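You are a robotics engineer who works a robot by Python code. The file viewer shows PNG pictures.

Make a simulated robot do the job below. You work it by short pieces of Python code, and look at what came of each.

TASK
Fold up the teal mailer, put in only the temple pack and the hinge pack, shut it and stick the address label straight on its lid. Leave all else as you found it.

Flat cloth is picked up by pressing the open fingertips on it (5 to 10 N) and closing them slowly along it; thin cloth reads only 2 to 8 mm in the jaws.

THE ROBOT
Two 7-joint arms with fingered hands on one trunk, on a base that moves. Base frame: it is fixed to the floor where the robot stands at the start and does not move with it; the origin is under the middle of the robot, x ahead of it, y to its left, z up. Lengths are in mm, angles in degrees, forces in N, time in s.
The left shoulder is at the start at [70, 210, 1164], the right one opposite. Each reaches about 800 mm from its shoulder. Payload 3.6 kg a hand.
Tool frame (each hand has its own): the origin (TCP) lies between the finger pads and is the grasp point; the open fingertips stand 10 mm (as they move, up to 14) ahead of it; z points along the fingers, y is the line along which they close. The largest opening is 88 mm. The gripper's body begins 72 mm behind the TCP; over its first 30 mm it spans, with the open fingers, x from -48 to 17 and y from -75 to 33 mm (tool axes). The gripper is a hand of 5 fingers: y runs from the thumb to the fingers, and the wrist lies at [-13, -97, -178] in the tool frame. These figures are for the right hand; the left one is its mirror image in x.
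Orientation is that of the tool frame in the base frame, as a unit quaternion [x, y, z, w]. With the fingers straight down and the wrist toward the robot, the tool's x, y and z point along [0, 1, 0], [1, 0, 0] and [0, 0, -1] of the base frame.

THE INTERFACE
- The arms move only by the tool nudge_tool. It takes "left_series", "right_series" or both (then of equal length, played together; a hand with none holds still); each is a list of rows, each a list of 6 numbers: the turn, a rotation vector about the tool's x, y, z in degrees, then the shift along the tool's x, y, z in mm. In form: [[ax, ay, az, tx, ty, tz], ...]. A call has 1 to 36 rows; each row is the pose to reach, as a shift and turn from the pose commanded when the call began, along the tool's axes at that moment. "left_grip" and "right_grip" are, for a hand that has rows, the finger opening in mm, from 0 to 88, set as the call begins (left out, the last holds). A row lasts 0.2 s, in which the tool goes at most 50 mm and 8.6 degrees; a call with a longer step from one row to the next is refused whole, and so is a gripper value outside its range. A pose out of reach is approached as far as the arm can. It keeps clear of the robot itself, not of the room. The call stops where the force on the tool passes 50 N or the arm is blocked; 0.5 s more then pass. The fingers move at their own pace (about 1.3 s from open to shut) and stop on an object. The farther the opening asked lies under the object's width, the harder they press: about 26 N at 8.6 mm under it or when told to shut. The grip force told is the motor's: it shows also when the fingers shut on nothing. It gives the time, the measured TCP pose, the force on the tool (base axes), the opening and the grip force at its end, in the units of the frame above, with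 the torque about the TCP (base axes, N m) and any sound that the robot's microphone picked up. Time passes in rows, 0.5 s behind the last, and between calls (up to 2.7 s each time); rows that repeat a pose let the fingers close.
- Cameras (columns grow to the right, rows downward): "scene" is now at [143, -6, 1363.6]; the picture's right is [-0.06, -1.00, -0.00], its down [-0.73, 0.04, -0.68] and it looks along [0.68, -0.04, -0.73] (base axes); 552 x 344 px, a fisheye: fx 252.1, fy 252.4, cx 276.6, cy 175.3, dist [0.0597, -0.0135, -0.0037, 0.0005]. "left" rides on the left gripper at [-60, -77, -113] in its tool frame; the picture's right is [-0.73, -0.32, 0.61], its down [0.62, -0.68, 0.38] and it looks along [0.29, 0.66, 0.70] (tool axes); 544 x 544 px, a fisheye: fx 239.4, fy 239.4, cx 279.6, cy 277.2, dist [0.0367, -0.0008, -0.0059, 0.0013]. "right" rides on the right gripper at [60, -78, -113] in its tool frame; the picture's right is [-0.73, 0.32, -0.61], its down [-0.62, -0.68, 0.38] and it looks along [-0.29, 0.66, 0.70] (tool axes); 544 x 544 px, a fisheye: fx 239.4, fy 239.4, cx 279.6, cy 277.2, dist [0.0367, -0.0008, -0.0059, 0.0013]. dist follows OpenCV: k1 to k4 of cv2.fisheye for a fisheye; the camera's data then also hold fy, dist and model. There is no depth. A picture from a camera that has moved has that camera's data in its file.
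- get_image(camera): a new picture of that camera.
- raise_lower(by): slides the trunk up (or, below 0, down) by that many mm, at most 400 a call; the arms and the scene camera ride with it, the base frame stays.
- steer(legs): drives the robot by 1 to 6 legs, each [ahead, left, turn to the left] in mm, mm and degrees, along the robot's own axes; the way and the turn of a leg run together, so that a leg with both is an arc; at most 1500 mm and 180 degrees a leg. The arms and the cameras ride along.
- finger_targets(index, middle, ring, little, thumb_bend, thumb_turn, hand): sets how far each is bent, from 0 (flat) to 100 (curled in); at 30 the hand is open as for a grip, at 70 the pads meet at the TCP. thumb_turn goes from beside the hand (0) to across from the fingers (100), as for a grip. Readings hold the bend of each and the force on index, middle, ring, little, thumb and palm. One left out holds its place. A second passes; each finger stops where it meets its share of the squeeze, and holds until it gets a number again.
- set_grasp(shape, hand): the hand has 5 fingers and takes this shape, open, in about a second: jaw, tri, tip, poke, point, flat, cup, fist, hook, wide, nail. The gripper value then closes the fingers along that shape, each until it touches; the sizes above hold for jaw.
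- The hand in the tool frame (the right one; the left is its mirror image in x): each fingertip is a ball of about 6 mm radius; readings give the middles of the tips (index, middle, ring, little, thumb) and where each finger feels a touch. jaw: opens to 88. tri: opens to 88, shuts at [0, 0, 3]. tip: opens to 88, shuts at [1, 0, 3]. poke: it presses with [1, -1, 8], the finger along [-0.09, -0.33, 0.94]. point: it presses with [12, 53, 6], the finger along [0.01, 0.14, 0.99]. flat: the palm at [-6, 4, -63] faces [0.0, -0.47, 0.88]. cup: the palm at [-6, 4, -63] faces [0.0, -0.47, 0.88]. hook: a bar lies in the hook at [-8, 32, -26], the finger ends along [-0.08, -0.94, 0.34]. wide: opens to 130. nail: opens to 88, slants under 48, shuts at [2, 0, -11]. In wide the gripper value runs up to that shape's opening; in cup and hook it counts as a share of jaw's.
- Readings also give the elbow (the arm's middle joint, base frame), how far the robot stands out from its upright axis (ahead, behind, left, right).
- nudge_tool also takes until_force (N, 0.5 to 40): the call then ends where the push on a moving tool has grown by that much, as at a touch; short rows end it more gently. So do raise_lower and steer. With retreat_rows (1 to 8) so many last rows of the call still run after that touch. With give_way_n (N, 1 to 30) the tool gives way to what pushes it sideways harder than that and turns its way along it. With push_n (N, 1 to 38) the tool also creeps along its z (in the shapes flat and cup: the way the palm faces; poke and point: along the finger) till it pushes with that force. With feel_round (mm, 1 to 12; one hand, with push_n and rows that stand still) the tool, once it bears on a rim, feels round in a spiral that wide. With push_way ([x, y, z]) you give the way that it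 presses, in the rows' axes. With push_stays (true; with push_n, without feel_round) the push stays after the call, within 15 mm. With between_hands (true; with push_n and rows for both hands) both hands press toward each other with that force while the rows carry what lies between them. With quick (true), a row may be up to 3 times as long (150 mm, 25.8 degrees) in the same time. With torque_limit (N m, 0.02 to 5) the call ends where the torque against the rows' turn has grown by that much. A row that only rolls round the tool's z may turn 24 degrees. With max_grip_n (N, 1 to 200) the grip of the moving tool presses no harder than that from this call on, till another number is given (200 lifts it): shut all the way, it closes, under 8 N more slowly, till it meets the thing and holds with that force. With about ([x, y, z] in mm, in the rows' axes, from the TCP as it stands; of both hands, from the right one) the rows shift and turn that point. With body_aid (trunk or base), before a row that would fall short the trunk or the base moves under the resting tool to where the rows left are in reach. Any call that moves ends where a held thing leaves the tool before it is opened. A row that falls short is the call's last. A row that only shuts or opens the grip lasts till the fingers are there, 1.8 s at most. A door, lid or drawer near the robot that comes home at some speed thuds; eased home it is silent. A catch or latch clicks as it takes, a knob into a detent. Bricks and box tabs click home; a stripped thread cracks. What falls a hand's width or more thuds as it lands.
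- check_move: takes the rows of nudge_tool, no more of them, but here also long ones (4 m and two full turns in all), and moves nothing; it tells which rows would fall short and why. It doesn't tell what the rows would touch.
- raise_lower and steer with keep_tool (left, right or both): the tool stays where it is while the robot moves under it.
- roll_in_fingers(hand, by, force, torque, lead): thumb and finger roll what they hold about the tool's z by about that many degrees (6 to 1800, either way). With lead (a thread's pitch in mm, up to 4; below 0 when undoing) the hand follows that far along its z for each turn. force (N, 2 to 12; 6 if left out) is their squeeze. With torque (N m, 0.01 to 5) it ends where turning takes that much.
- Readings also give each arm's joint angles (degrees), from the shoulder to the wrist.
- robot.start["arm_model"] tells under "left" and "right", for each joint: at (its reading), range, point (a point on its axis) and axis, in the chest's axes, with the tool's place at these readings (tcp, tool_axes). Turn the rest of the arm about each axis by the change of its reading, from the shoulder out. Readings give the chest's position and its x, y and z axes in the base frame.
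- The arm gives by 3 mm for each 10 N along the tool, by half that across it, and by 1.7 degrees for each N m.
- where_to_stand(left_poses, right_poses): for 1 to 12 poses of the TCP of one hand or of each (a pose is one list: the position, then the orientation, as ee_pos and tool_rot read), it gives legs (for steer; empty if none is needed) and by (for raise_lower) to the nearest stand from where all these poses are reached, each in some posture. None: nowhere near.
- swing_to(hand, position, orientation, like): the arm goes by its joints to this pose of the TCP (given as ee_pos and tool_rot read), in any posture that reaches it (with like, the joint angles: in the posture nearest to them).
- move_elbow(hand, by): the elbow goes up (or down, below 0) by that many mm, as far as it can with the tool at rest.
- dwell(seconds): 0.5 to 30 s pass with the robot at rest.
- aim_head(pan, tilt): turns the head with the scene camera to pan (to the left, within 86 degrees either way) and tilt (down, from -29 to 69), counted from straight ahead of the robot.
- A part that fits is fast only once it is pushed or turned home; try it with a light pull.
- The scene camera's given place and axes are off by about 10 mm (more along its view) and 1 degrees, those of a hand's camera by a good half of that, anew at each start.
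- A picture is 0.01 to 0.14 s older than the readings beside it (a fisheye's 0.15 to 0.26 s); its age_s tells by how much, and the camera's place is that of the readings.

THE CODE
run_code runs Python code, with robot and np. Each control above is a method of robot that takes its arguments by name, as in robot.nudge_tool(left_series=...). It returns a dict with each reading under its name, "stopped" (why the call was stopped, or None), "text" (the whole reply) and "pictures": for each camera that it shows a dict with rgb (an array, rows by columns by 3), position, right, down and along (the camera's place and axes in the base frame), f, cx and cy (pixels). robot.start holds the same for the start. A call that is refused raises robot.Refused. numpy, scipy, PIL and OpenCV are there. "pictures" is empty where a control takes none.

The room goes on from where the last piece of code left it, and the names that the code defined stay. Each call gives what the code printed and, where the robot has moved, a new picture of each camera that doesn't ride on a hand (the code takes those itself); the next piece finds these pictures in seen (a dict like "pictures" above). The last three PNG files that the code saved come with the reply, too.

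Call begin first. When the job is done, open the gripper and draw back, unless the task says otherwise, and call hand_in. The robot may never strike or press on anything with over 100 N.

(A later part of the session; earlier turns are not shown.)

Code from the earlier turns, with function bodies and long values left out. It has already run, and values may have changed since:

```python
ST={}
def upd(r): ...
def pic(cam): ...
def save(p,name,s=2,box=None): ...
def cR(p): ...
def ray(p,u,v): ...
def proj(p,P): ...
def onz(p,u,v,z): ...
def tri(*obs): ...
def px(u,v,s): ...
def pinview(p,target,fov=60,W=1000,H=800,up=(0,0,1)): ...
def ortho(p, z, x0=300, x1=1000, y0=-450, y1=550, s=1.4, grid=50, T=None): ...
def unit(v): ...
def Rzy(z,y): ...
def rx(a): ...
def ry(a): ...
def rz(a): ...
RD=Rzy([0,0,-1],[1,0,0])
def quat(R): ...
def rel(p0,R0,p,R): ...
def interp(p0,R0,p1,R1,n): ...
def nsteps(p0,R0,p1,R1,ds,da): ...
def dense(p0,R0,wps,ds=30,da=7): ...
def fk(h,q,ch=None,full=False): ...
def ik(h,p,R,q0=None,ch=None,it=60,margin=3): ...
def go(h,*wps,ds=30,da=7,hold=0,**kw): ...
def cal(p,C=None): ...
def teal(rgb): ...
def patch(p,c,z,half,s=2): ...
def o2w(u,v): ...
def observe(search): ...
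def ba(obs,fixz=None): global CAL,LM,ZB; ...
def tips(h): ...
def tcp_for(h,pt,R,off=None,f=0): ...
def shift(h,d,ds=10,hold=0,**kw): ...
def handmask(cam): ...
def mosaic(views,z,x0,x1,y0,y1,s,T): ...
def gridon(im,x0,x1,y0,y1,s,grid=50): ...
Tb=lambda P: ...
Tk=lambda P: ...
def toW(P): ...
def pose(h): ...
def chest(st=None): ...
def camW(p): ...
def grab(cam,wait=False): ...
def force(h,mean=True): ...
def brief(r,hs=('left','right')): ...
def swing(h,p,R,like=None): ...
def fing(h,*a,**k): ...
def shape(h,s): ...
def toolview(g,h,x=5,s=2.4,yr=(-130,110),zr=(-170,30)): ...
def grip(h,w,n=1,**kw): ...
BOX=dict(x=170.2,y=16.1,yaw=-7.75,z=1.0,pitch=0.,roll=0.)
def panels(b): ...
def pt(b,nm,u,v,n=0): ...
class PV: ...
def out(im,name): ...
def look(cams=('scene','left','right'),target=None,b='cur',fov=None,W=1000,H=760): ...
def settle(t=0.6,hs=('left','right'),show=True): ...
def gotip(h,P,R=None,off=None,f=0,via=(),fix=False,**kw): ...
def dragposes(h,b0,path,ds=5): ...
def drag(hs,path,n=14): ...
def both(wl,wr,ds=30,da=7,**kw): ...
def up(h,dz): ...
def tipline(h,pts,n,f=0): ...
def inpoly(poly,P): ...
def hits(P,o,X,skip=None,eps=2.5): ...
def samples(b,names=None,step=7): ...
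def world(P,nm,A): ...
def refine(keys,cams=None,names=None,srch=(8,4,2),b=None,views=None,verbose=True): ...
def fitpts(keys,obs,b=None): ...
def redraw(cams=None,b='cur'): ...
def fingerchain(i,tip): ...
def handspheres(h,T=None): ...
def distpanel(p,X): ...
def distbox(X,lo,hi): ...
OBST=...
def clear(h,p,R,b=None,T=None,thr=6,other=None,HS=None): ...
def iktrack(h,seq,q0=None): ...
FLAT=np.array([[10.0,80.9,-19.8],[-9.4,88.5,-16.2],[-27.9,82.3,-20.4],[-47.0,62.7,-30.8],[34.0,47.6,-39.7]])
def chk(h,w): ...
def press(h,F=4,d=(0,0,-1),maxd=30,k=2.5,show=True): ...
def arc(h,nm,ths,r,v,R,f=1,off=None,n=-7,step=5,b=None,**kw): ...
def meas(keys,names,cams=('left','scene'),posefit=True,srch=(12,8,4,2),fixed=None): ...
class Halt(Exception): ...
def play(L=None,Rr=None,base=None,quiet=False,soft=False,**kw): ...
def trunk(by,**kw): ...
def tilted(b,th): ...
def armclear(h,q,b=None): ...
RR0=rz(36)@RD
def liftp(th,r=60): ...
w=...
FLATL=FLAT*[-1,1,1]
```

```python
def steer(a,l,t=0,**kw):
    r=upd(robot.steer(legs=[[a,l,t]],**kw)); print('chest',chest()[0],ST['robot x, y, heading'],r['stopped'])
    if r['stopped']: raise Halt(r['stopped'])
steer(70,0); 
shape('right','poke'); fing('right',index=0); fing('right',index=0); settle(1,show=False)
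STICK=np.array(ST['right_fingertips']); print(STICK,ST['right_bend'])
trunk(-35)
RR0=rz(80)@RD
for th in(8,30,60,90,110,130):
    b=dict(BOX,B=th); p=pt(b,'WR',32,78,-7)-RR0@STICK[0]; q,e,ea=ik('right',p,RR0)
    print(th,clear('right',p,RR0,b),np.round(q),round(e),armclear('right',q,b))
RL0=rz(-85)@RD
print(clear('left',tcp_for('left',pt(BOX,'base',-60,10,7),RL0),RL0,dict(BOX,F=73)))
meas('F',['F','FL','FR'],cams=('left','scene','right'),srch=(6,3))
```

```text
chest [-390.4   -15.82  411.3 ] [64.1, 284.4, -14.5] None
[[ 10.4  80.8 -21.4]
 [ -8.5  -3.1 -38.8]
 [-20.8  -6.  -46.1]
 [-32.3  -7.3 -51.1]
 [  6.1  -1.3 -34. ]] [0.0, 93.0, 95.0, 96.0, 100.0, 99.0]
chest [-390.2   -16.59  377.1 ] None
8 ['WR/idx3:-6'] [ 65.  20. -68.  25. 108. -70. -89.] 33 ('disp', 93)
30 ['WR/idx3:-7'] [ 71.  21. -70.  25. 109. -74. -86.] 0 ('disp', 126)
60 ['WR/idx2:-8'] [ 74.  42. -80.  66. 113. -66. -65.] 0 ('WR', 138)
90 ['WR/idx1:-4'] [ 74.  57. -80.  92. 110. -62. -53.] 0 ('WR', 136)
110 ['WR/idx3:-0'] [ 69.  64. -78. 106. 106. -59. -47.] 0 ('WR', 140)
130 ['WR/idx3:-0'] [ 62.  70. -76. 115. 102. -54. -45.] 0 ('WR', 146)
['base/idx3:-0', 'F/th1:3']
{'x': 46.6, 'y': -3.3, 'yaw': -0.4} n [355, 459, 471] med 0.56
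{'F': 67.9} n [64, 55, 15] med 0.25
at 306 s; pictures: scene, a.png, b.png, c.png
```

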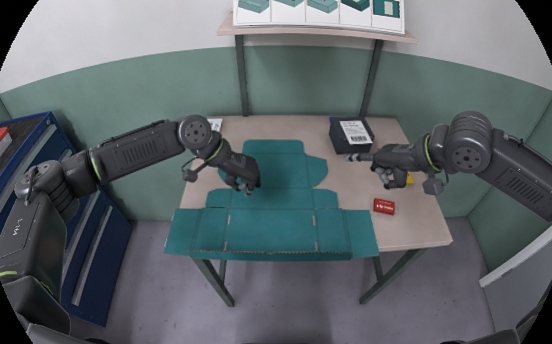

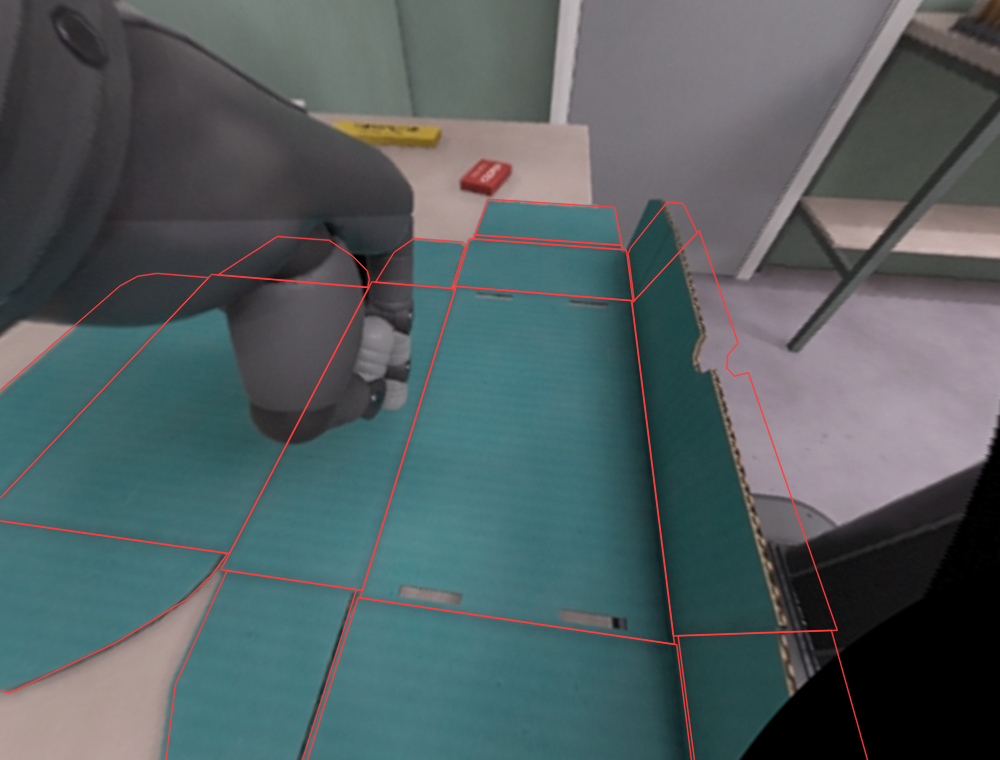

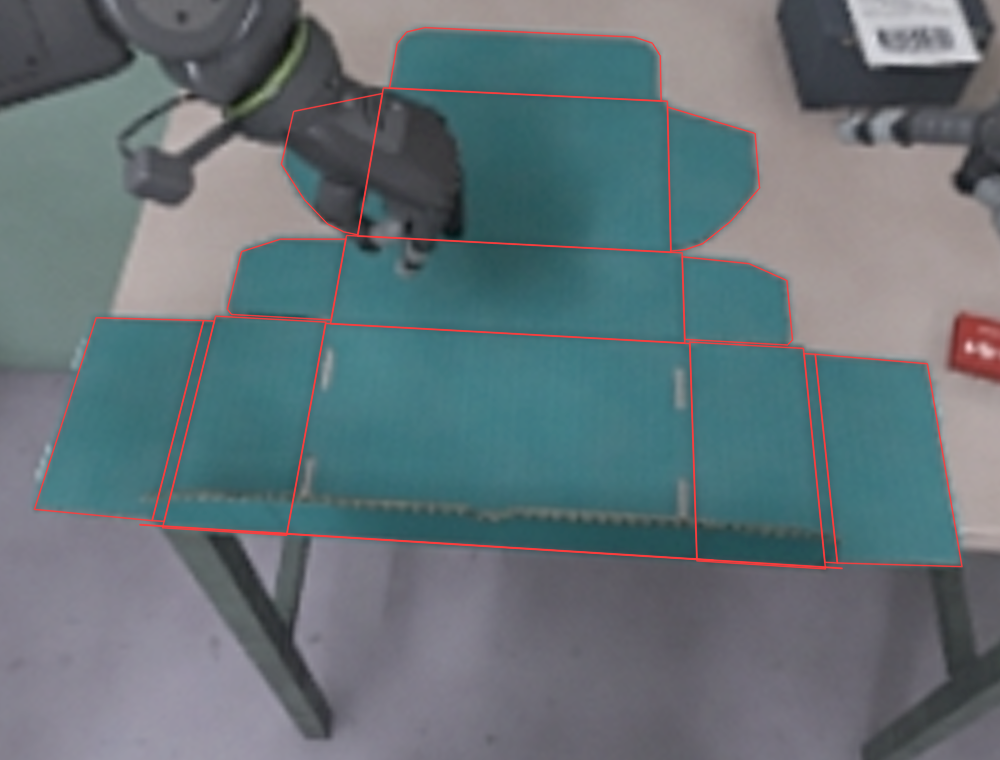

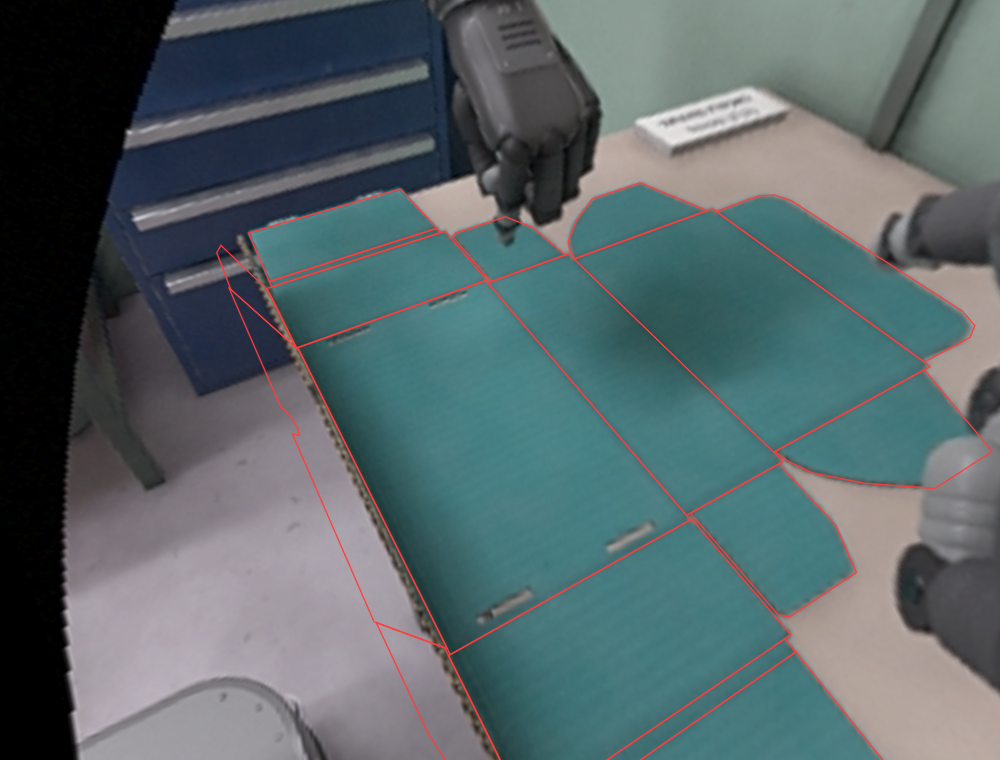

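```python
BOX['F']=77; refine('F',srch=(4,2),names=['F','FL','FR'])
RR0=rz(58)@RD; yd=RR0[:,1]
ent=pt(BOX,'WR',30,64,0); ent[2]=10
wait=ent-yd*52
print(wait,clear('right',tcp_for('right',wait,RR0),RR0,thr=12),clear('right',tcp_for('right',ent,RR0),RR0,thr=12))
chk('right',[(tcp_for('right',x,RR0),RR0) for x in(wait+[0,0,50],wait,ent)])
gotip('right',wait+[0,0,4],RR0,via=[wait+[0,0,60]])
RL0=rz(-88)@RD
gotip('left',pt(BOX,'base',-60,0,16),RL0,via=[pt(BOX,'base',-50,0,90)],fix=True,quiet=True); print(tips('left')[0],tips('right')[0])
shift('left',[0,0,-14],ds=2,until_force=3); settle()
shift('left',[0,0,-4],ds=1); settle(); print(tips('left')[0])
look(('right','scene'),target=[200,-40,20])
```

```text
{'F': 81.1} n [80, 70, 20] med 0.41
[ 229.76 -186.72   10.  ] ['table/idx3:4', 'table/mid2:5', 'table/ring2:9'] ['WR/idx3:2', 'table/idx3:4', 'table/mid2:5', 'table/ring2:9']
every row is in reach
t=308.1
 right p=[ 195.1 -261.8   -9.9] F=[ 0.2  0.  -0.6] w=68.5 ff=[0.0, 0.0, 0.1, 0.1, 0.1, 0.1] q=[59, 45, -76, 66, 104, -46, -53]
[-14.33  -2.18  18.  ] [ 229.3  -187.99   11.81]
t=313.5 STOP: stopped in row 7 (left hand): the force on the tool changed by as much as was asked; the commanded pose now li
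 left p=[-10.4  -1.8  11.9] F=[-0.5  0.5  0.2] w=0.2 ff=[0.1, 0.0, 0.0, 0.0, 0.0, 0.1] q=[65, 39, -97, 112, 73, -41, -16]
t=314.1
 left p=[-10.3  -1.7  12. ] Fm=[-0.1 -0.3 -0.1] w=0.2 ff=[0.1, 0.0, 0.0, 0.0, 0.0, 0.0] q=[65, 39, -97, 112, 73, -41, -16]
 right p=[ 195.  -261.9   -9.9] Fm=[ 0.4 -0.1  0.1] w=68.4 ff=[0.1, 0.0, 0.1, 0.1, 0.0, 0.0] q=[59, 45, -76, 66, 104, -46, -53]
t=315.0
 left p=[-11.7  -2.1  11.4] F=[0.2 0.4 6.2] w=0.2 ff=[6.6, 0.0, 0.1, 0.1, 0.1, 0.0] q=[65, 39, -97, 112, 73, -41, -16]
  * left_touch: [[-3.6, 1.3, 8.4], None, None, None, None]
t=315.7
 left p=[-11.8  -2.2  11.5] Fm=[-0.4 -0.6  7.3] w=0.2 ff=[7.2, 0.0, 0.0, 0.1, 0.1, 0.0] q=[65, 39, -97, 112, 73, -41, -16]
 right p=[ 194.7 -261.9   -9.9] Fm=[-0.2  0.1  0.1] w=68.4 ff=[0.0, 0.0, 0.0, 0.0, 0.0, 0.0] q=[59, 45, -76, 66, 104, -46, -53]
  * left_touch: [[-3.6, 1.1, 9.2], None, None, None, None]
[-13.72  -0.68   9.49]
at 316 s; pictures: scene, a.png, b.png
```

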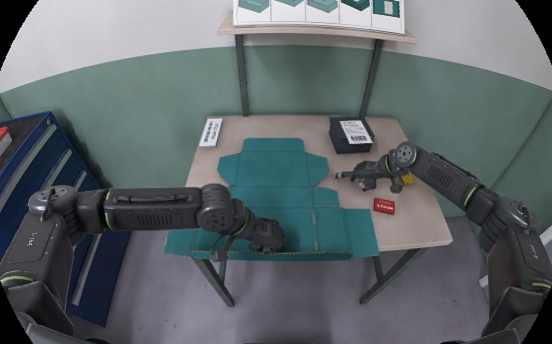

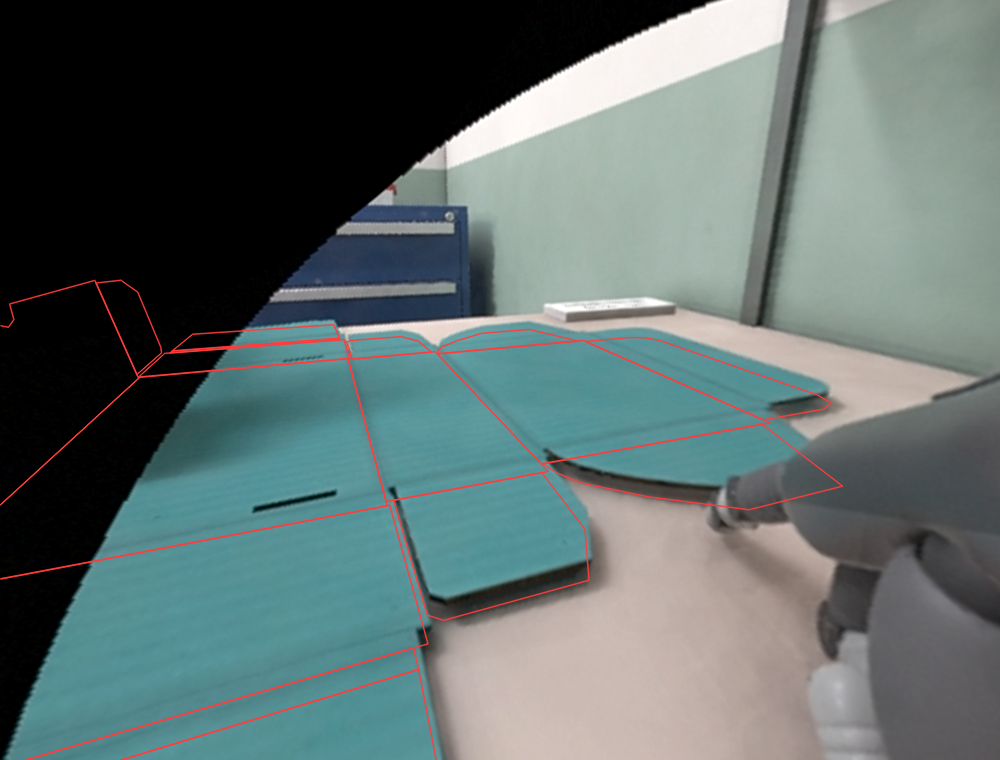

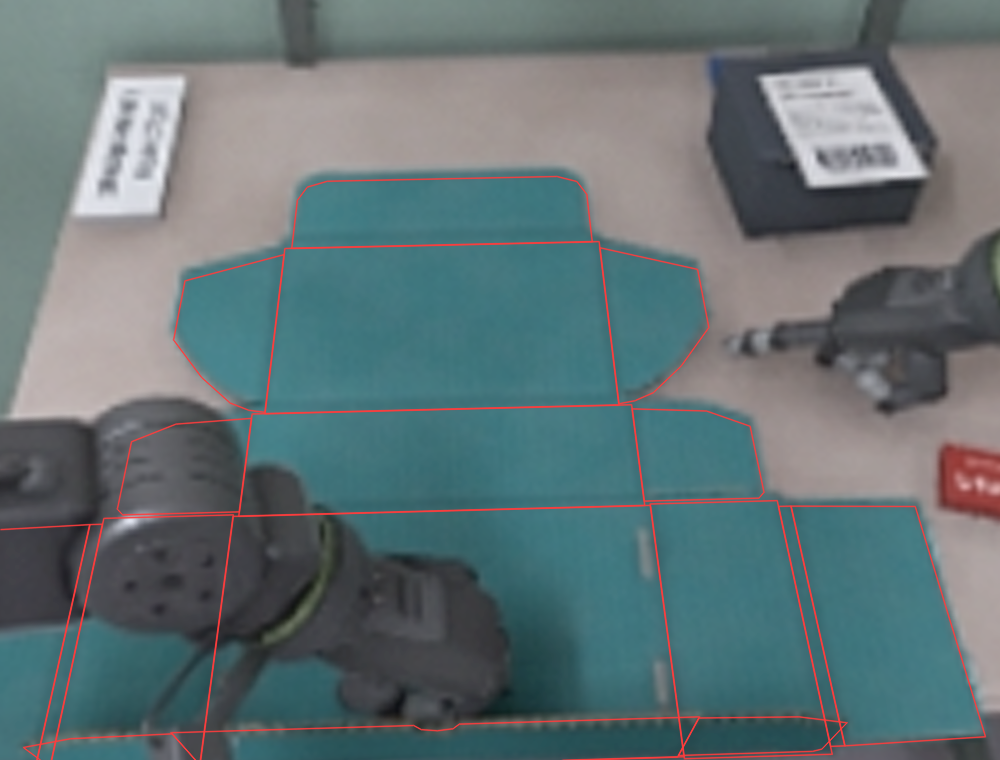

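```python
shift('left',[0,0,-2],ds=0.5); settle()
look(('right','scene'),target=[200,-40,20])
def seesaw(b,a):
    o=np.array([b['x'],0,0.]); o=ry(-a)@o; return dict(b,x=o[0],z=1+o[2],pitch=-a)
B2=seesaw(BOX,8); redraw(('right','scene'),B2)
```

```text
t=316.8
 left p=[-13.5  -1.7   8.5] F=[-0.   0.9  8.7] w=0.2 ff=[8.7, 0.1, 0.1, 0.1, 0.0, 0.0] q=[65, 38, -97, 112, 72, -41, -16]
  * left_touch: [[-2.1, 1.1, 7.9], None, None, None, None]
t=317.4
 left p=[-13.5  -1.7   8.5] Fm=[-0.1  1.3  8.7] w=0.2 ff=[8.4, 0.0, 0.1, 0.0, 0.0, 0.0] q=[65, 38, -97, 112, 72, -41, -16]
 right p=[ 194.6 -261.6   -9.7] Fm=[0.1 0.1 0. ] w=68.5 ff=[0.0, 0.1, 0.0, 0.1, 0.0, 0.0] q=[59, 45, -76, 66, 104, -46, -53]
  * left_touch: [[-1.0, 0.7, 8.2], None, None, None, None]
at 317 s; pictures: scene, a.png, b.png
```

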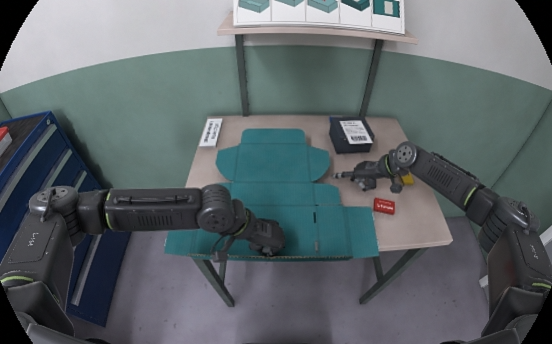

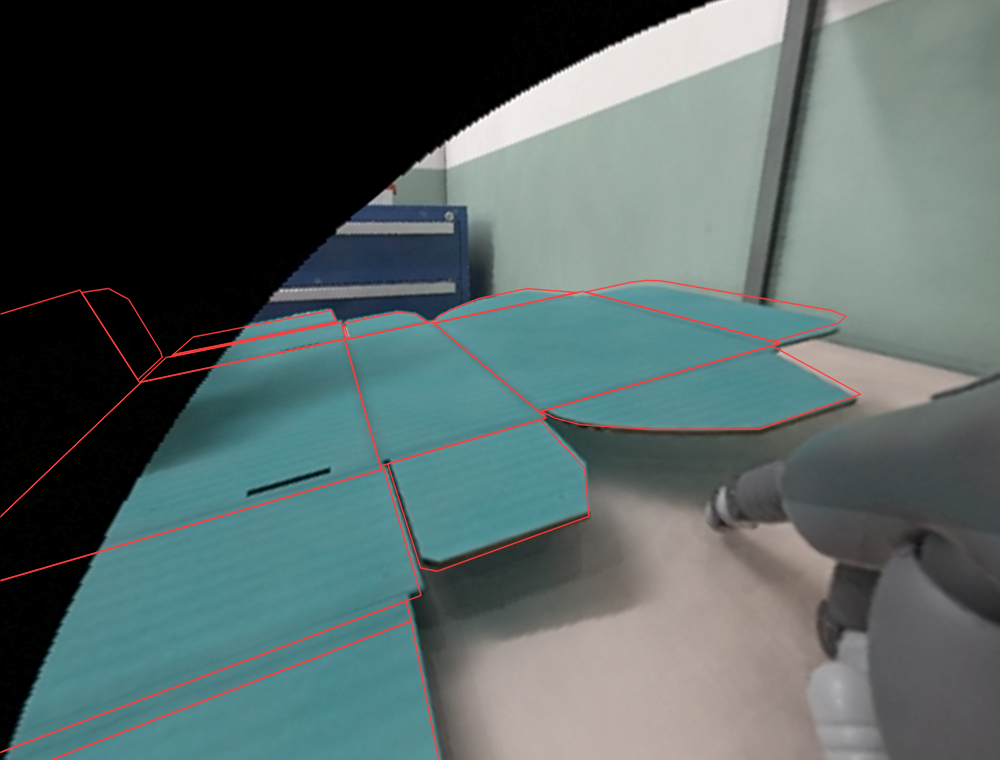

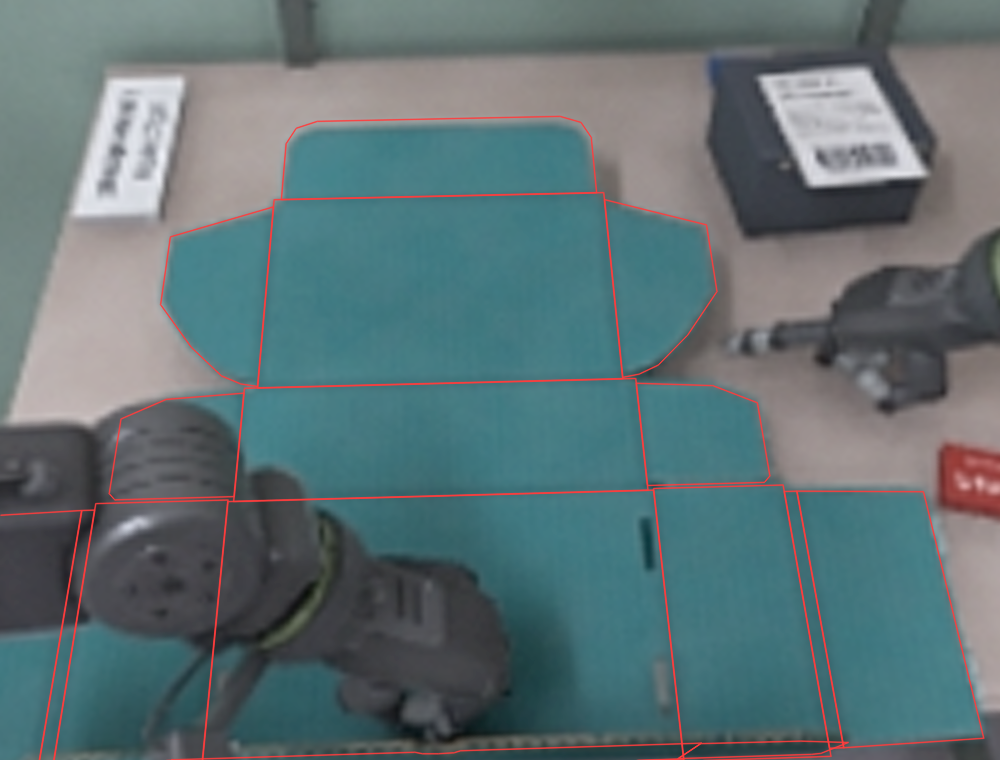

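```python
gotip('right',ent+yd*3,RR0,ds=10); print(tips('right')[0])
shift('left',[2,0,14],ds=2,quiet=True)
RL0=rz(-55)@RD
b8=seesaw(BOX,8)
print([clear('left',*x,b8) for x in dense(*pose('left'),[(tcp_for('left',pt(b8,'base',-30,0,30),pose('left')[1]),pose('left')[1]),(tcp_for('left',pt(b8,'base',25,-35,22),RL0),RL0)])])
for th in (60,90,100): print(th,clear('left',tcp_for('left',pt(BOX,'base',25,-35,7),RL0),RL0,dict(BOX,B=th),thr=15))
look(('right','scene'),target=[200,-40,20],b=b8)
```

```text
t=319.8
 right p=[ 224.8 -214.7  -12.9] F=[ 0.4 -0.1  0. ] w=68.5 ff=[0.2, 0.0, 0.0, 0.0, 0.1, 0.1] q=[61, 35, -76, 57, 102, -47, -52]
  * left_touch: [[2.2, 1.8, 8.1], None, None, None, None]
[ 259.24 -141.18    7.36]
[[], [], [], [], [], [], []]
60 ['base/idx3:0', 'table/idx3:2']
90 ['base/idx3:0', 'B/palm:-4', 'B/lit1:-3', 'B/ring1:4', 'B/mid1:14', 'lid/palm:-3', 'lid/lit1:-2', 'lid/ring1:5', 'lid/mid1:15', 'table/idx3:2']
100 ['base/idx3:0', 'B/lit1:-9', 'B/palm:-9', 'B/ring1:-8', 'B/mid1:2', 'lid/palm:-12', 'lid/ring1:-5', 'lid/wrist:-5', 'lid/lit1:-4', 'lid/flange:0', 'lid/mid1:2', 'tuck/wrist:-2', 'table/idx3:2']
at 322 s; pictures: scene, a.png, b.png
```

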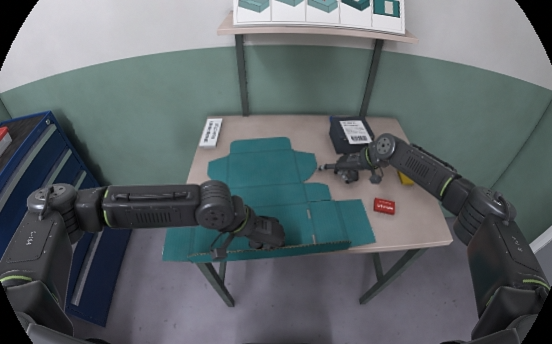

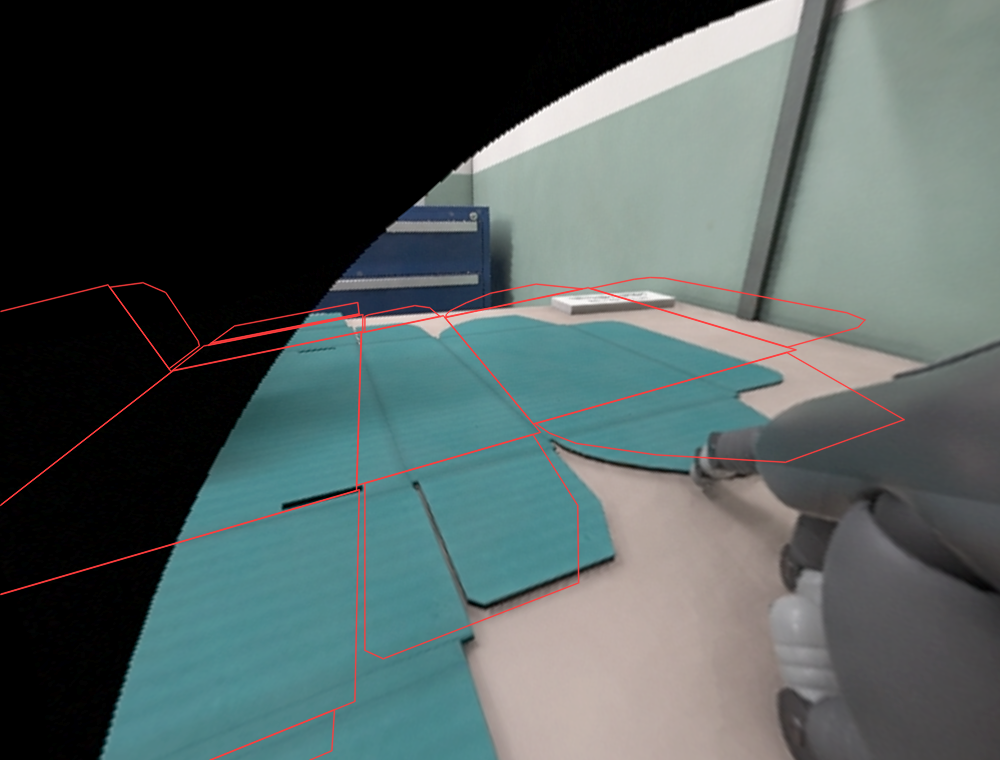

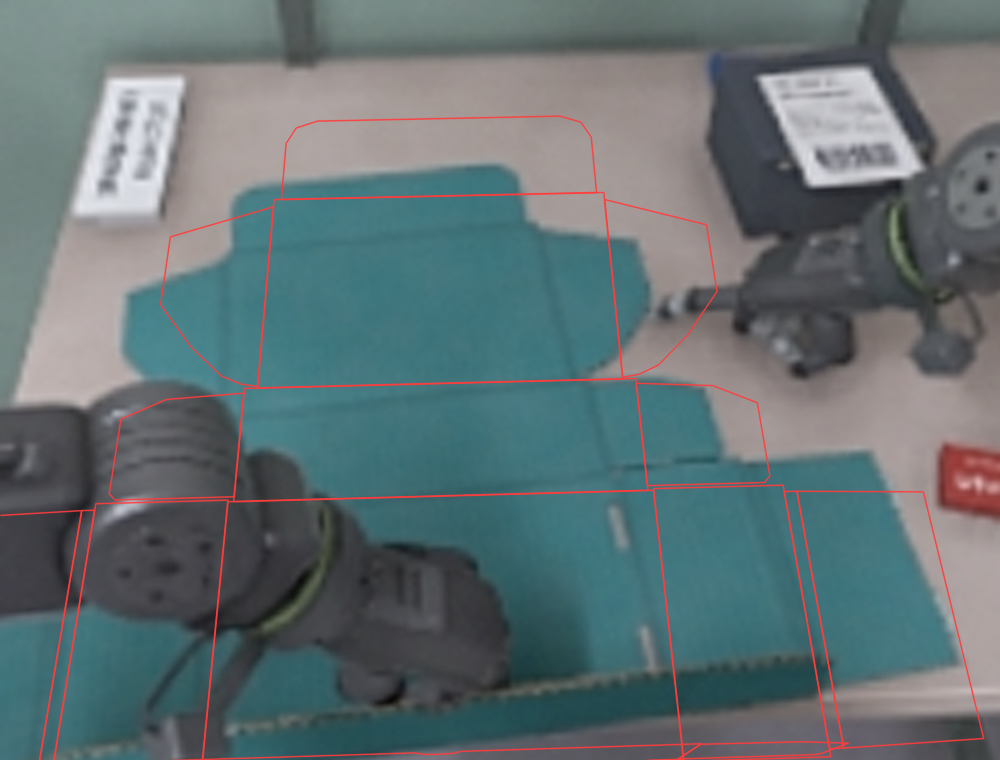

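```python
p,R=pose('right'); go('right',(p-yd*15+[0,0,10],R),(np.array([90,-230,110.]),rz(58)@RD),quiet=True)
go('left',up('left',80),(np.array([70,120,150.]),rz(-70)@RD),quiet=True)
BOX.update(x=48,y=3,yaw=7,F=79); look(); refine('x y yaw',srch=(16,10,5,2),names=['SL','SR','IL','IR','WL','WR','tuck','BL','BR']); refine('F',srch=(4,2),names=['F','FL','FR']); redraw(('scene','left','right'))
```

```text
{'x': 55.6, 'y': 5.3, 'yaw': 5.8} n [407, 326, 351] med 0.56
{'F': 80.7} n [98, 80, 91] med 0.78
at 327 s; pictures: scene, a.png, b.png, c.png
```

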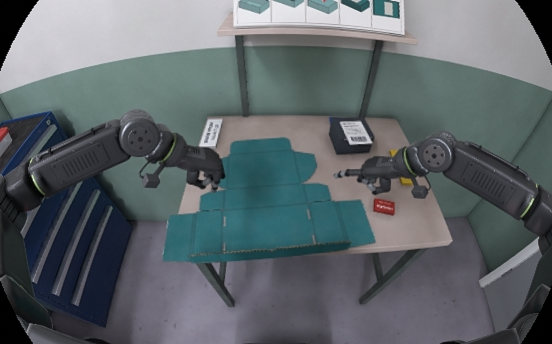

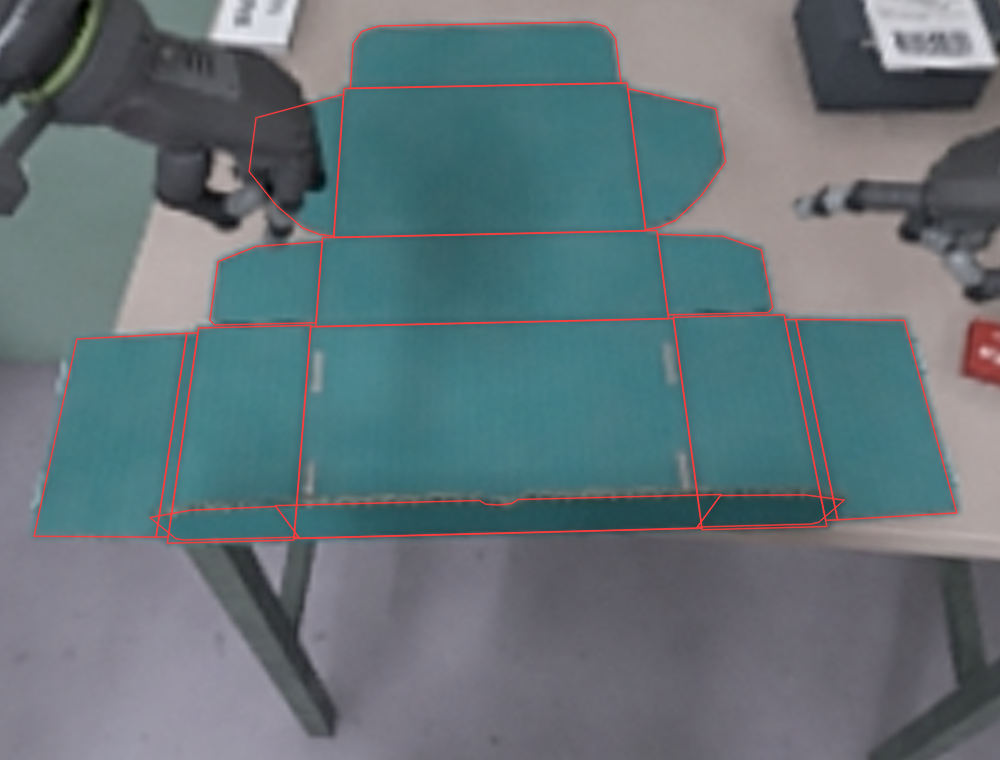

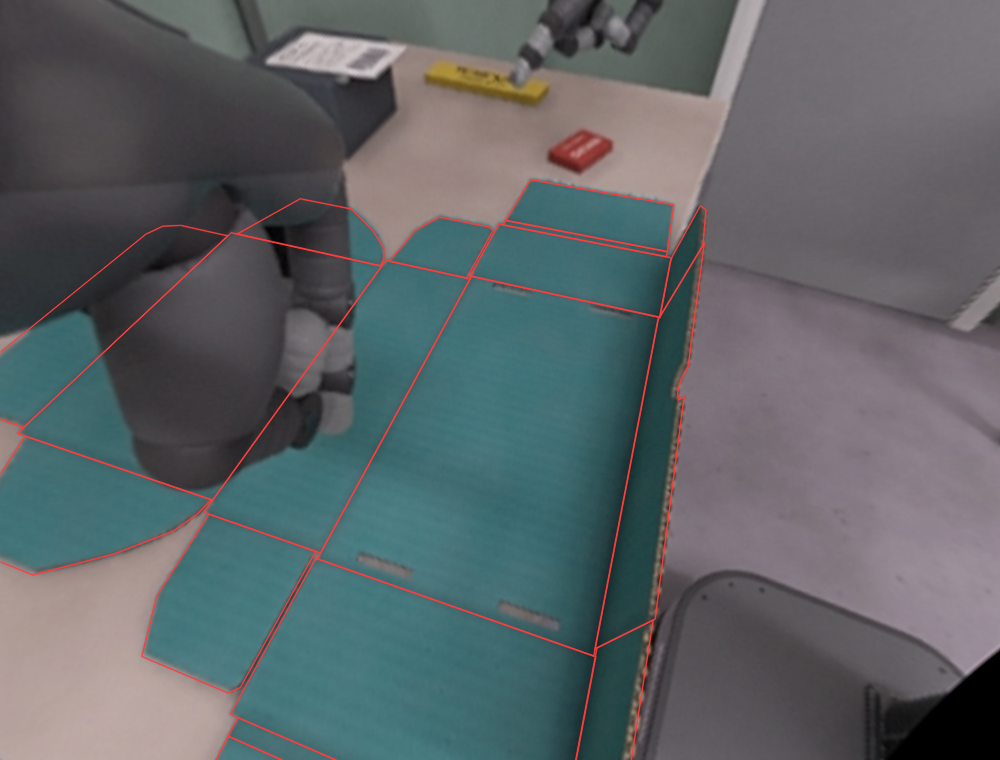

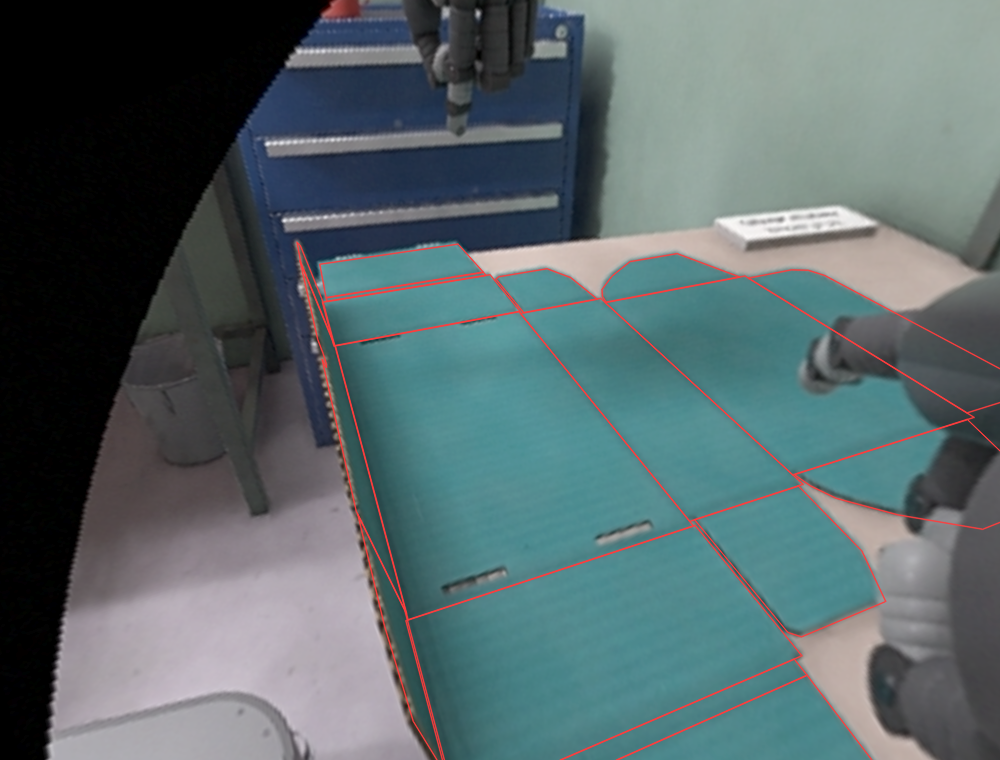

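```python
shape('right','poke'); settle(1,show=False)
RR0=rz(30)@RD
a=pt(BOX,'base',90,-210,18)
gotip('right',a,RR0,via=[a+[0,0,60]],quiet=True)
press('right',2.5,k=3)
t=tips('right')[0]
play(Rr=tipline('right',[[112,t[1]-4]],[14]),push_n=3)
p,R=pose('right'); go('right',(p+[5,0,10],R),(np.array([90,-230,120.]),rz(58)@RD),quiet=True)
BOX.update(x=44,y=3,yaw=-2); look(); refine('x y yaw',srch=(16,10,5,2),names=['SL','SR','IL','IR','WL','WR','tuck','BL','BR']); redraw(('scene',))
```

```text
right pressing 2.5 tip [ 164.19 -194.56    6.09] [3.4, 0.1, 0.0, 0.0, 0.0, 0.0]
t=339.3
 right p=[ 115.8 -198.    10.6] F=[ 0.2 -0.9  0.9] w=0.1 ff=[0.9, 0.1, 0.0, 0.0, 0.0, 0.0] q=[56, 56, -82, 106, 46, -43, 33]
  * right_touch: [[3.6, 0.5, 7.8], None, None, None, None]
{'x': 41.5, 'y': 10.4, 'yaw': 0.5} n [407, 313, 345] med 0.55
at 341 s; pictures: scene, b.png, c.png, a.png
```

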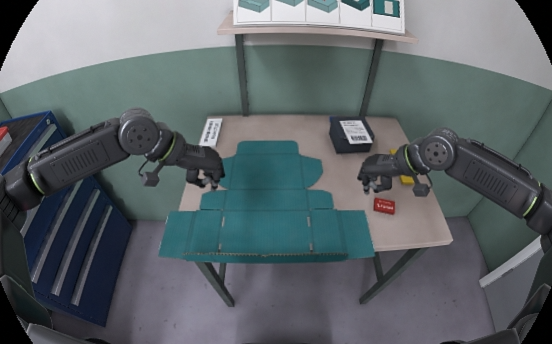

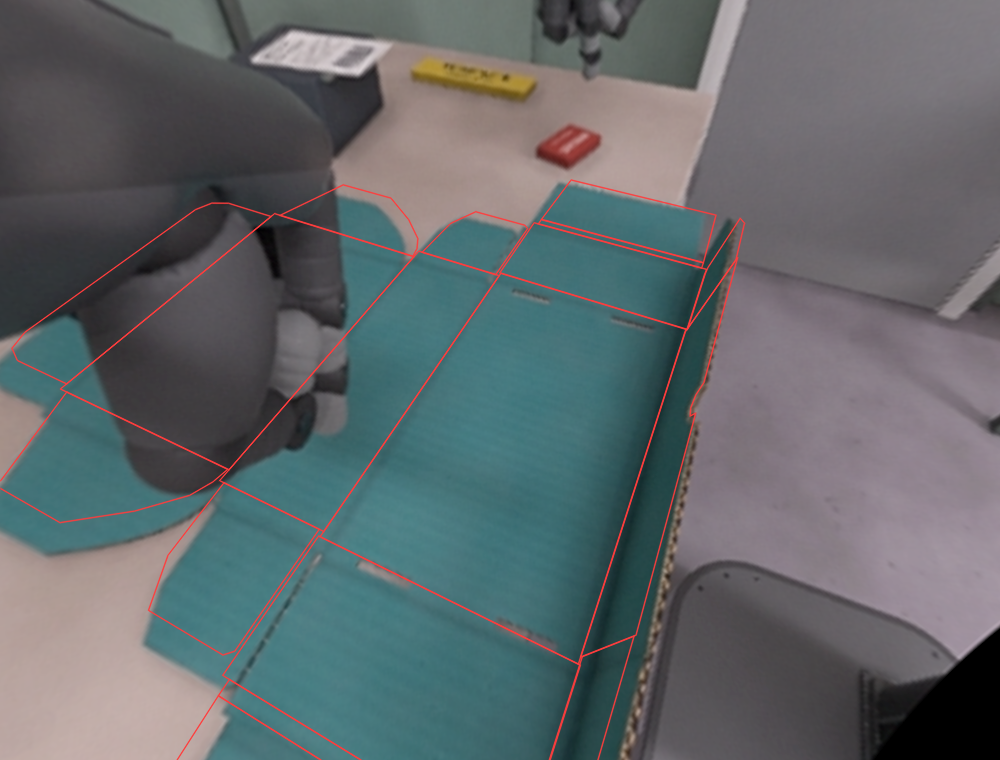

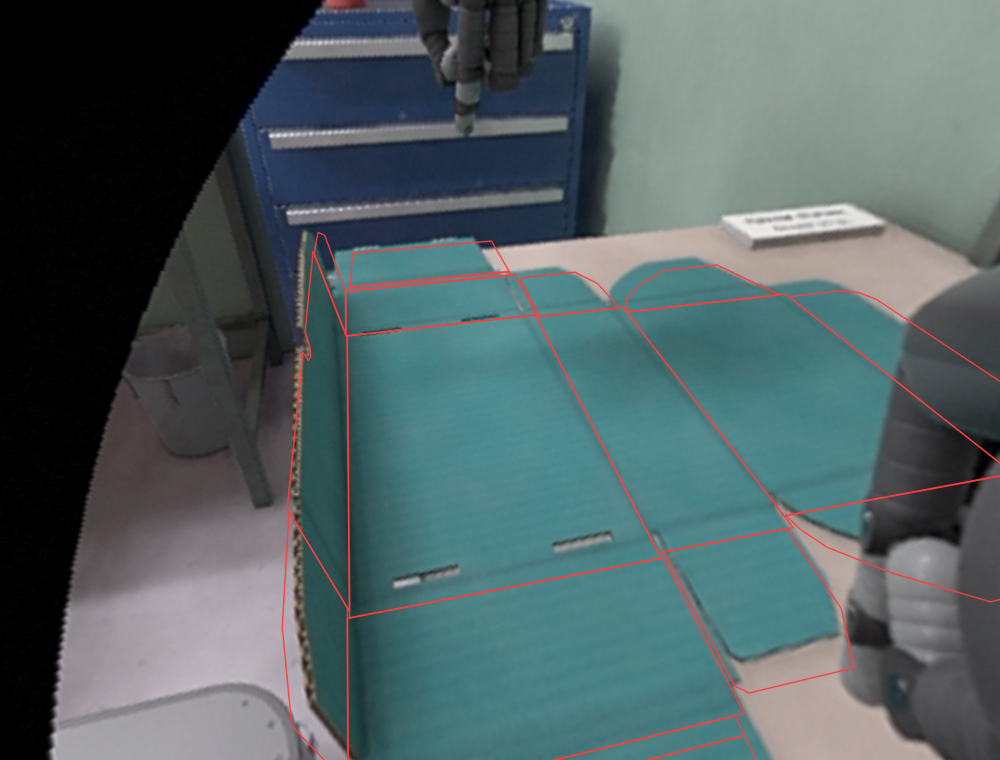

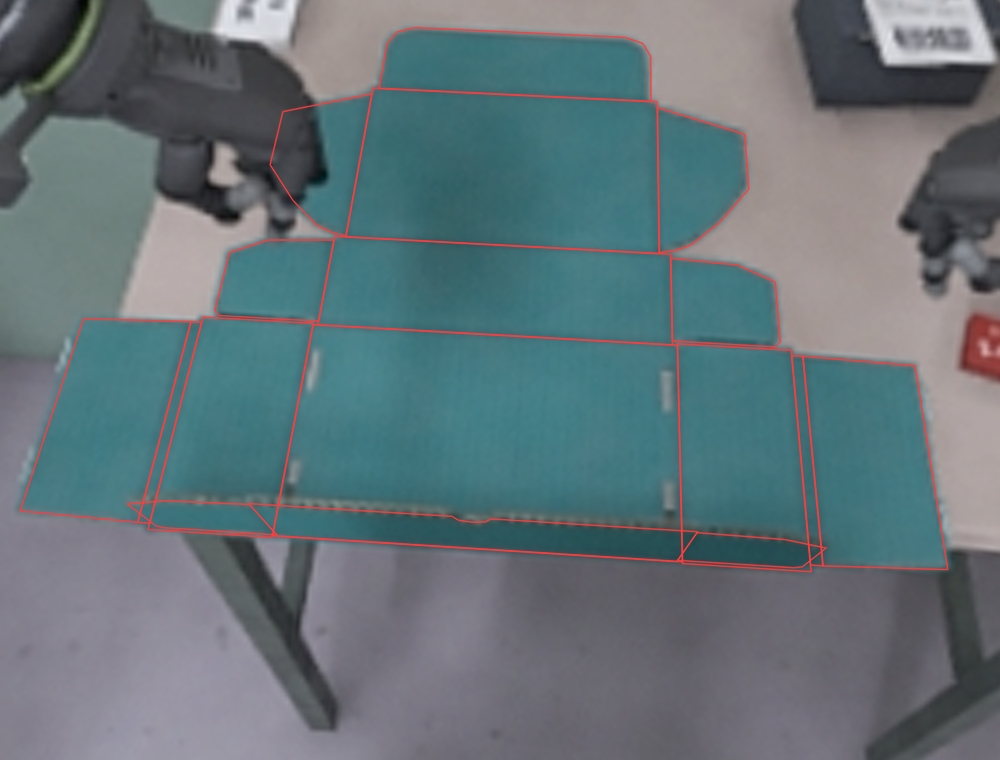

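```python
shape('right','flat'); settle(1.5,show=False)
RR0=rz(64)@ry(-14)@RD; yd=rz(64)@np.array([1,0,0.])
ent=pt(BOX,'WR',18,72,0); ent[2]=10; wait=ent-yd*66
b8=seesaw(BOX,9)
print(ent,wait,clear('right',tcp_for('right',wait,RR0,f=1),RR0,thr=12),clear('right',tcp_for('right',wait,RR0,f=1),RR0,b8,thr=12),clear('right',tcp_for('right',ent,RR0,f=1),RR0,b8,thr=12))
chk('right',[(tcp_for('right',x,RR0,f=1),RR0) for x in(wait+[0,0,50],wait,ent)])
def RB(th): return rz(64+min(1,max(0,th-10)/70)*26)@ry(-14)@rx(0)@RD
def rollx(a): return rx(a)
for th in(10,20,40,60,80,100,120,130):
    b=dict(BOX,B=th); yaw=64+min(1,max(0,th-10)/60)*26; R=rz(yaw)@ry(-14)@rx(-min(th,90)*0.6)@RD
    p=tcp_for('right',pt(b,'WR',15,75,-9),R,f=1); q,e,ea=ik('right',p,R)
    print(th,clear('right',p,R,b),np.round(q),round(e),armclear('right',q,b))
```

```text
[ 262.31 -113.46   10.  ] [ 233.37 -172.78   10.  ] ['table/idx3:2', 'table/mid3:4', 'table/ring3:6', 'table/lit3:11'] ['table/idx3:2', 'table/mid3:4', 'table/ring3:6', 'table/lit3:11'] ['BR/th1:2', 'WR/mid1:3', 'WR/idx1:5', 'WR/th3:5', 'WR/ring1:6', 'table/idx3:2', 'table/mid3:4', 'table/ring3:6', 'table/lit3:11']
every row is in reach
10 ['BR/th2:6', 'WR/ring2:-7', 'WR/idx2:-7', 'WR/mid2:-7', 'WR/lit3:-6', 'WR/th3:3'] [ 45.  33. -53.  61.  98. -45. -69.] 0 ('hinge', 64)
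20 ['WR/ring2:-7', 'WR/mid3:-7', 'WR/idx3:-7', 'WR/lit3:-6'] [ 46.  37. -55.  67.  98. -43. -69.] 0 ('hinge', 87)
40 ['WR/mid3:-7', 'WR/ring2:-6', 'WR/idx3:-6', 'WR/lit3:-5'] [ 47.  45. -57.  80.  97. -38. -73.] 0 ('hinge', 124)
60 ['WR/ring2:-8', 'WR/mid3:-7', 'WR/idx3:-6', 'WR/lit2:-5'] [ 44.  52. -56.  92.  99. -32. -81.] 0 ('hinge', 143)
80 ['WR/ring2:-8', 'WR/mid3:-7', 'WR/idx3:-6', 'WR/lit2:-1'] [ 41.  62. -59. 106.  99. -17. -87.] 0 ('WR', 145)
100 ['WR/ring2:-8', 'WR/mid3:-6', 'WR/idx3:-2', 'WR/lit2:4'] [ 41.  71. -70. 119.  39.  -3. -30.] 0 ('WR', 139)
120 ['WR/mid2:-7', 'WR/ring1:-3', 'WR/idx3:2'] [ 16.  74. -50. 126.   9.  -4.  -7.] 0 ('WR', 133)
130 ['WR/mid2:-7', 'WR/ring1:0', 'WR/idx3:3'] [  3.  73. -41. 128.  -6.  -3.   4.] 0 ('WR', 131)
at 343 s; pictures: scene
```

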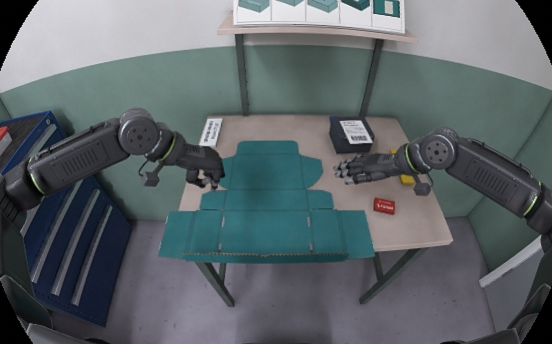

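```python
gotip('right',wait+[0,0,3],RR0,f=1,via=[wait+[0,0,70]],quiet=True)
RL0=rz(-75)@RD
P=pt(BOX,'base',-57,-10,18)
print(clear('left',tcp_for('left',P-[0,0,11],RL0),RL0))
gotip('left',P,RL0,via=[pt(BOX,'base',-45,-10,100)],fix=True,quiet=True); print(tips('left')[0],tips('right'))
shift('left',[0,0,-14],ds=2,until_force=3,quiet=True); settle(show=False)
shift('left',[0,0,-5.5],ds=1,quiet=True); settle(); print(tips('left')[0])
look(('right','scene'),target=[200,-40,20],b=b8)
```

```text
['base/idx3:0', 'F/th1:-6']
[-15.21  -0.02  18.8 ] [[ 212.54 -175.84   11.94]
 [ 233.8  -174.03   13.77]
 [ 246.58 -189.05   16.02]
 [ 254.16 -215.34   21.4 ]
 [ 175.66 -195.24   26.98]]
t=355.2
 left p=[-13.4   0.7   8.4] Fm=[-1.   2.1  6.8] w=0.2 ff=[6.8, 0.1, 0.1, 0.0, 0.1, 0.1] q=[63, 40, -96, 116, 56, -42, 8]
 right p=[ 188.9 -243.8  -22.8] Fm=[ 0.3 -0.3 -0.2] w=0.1 ff=[0.0, 0.1, 0.0, 0.0, 0.0, 0.0] q=[50, 44, -67, 62, 121, -46, -78]
  * left_touch: [[-3.7, 1.4, 7.6], None, None, None, None]
[-15.37   1.72   6.71]
at 355 s; pictures: scene, a.png, b.png
```

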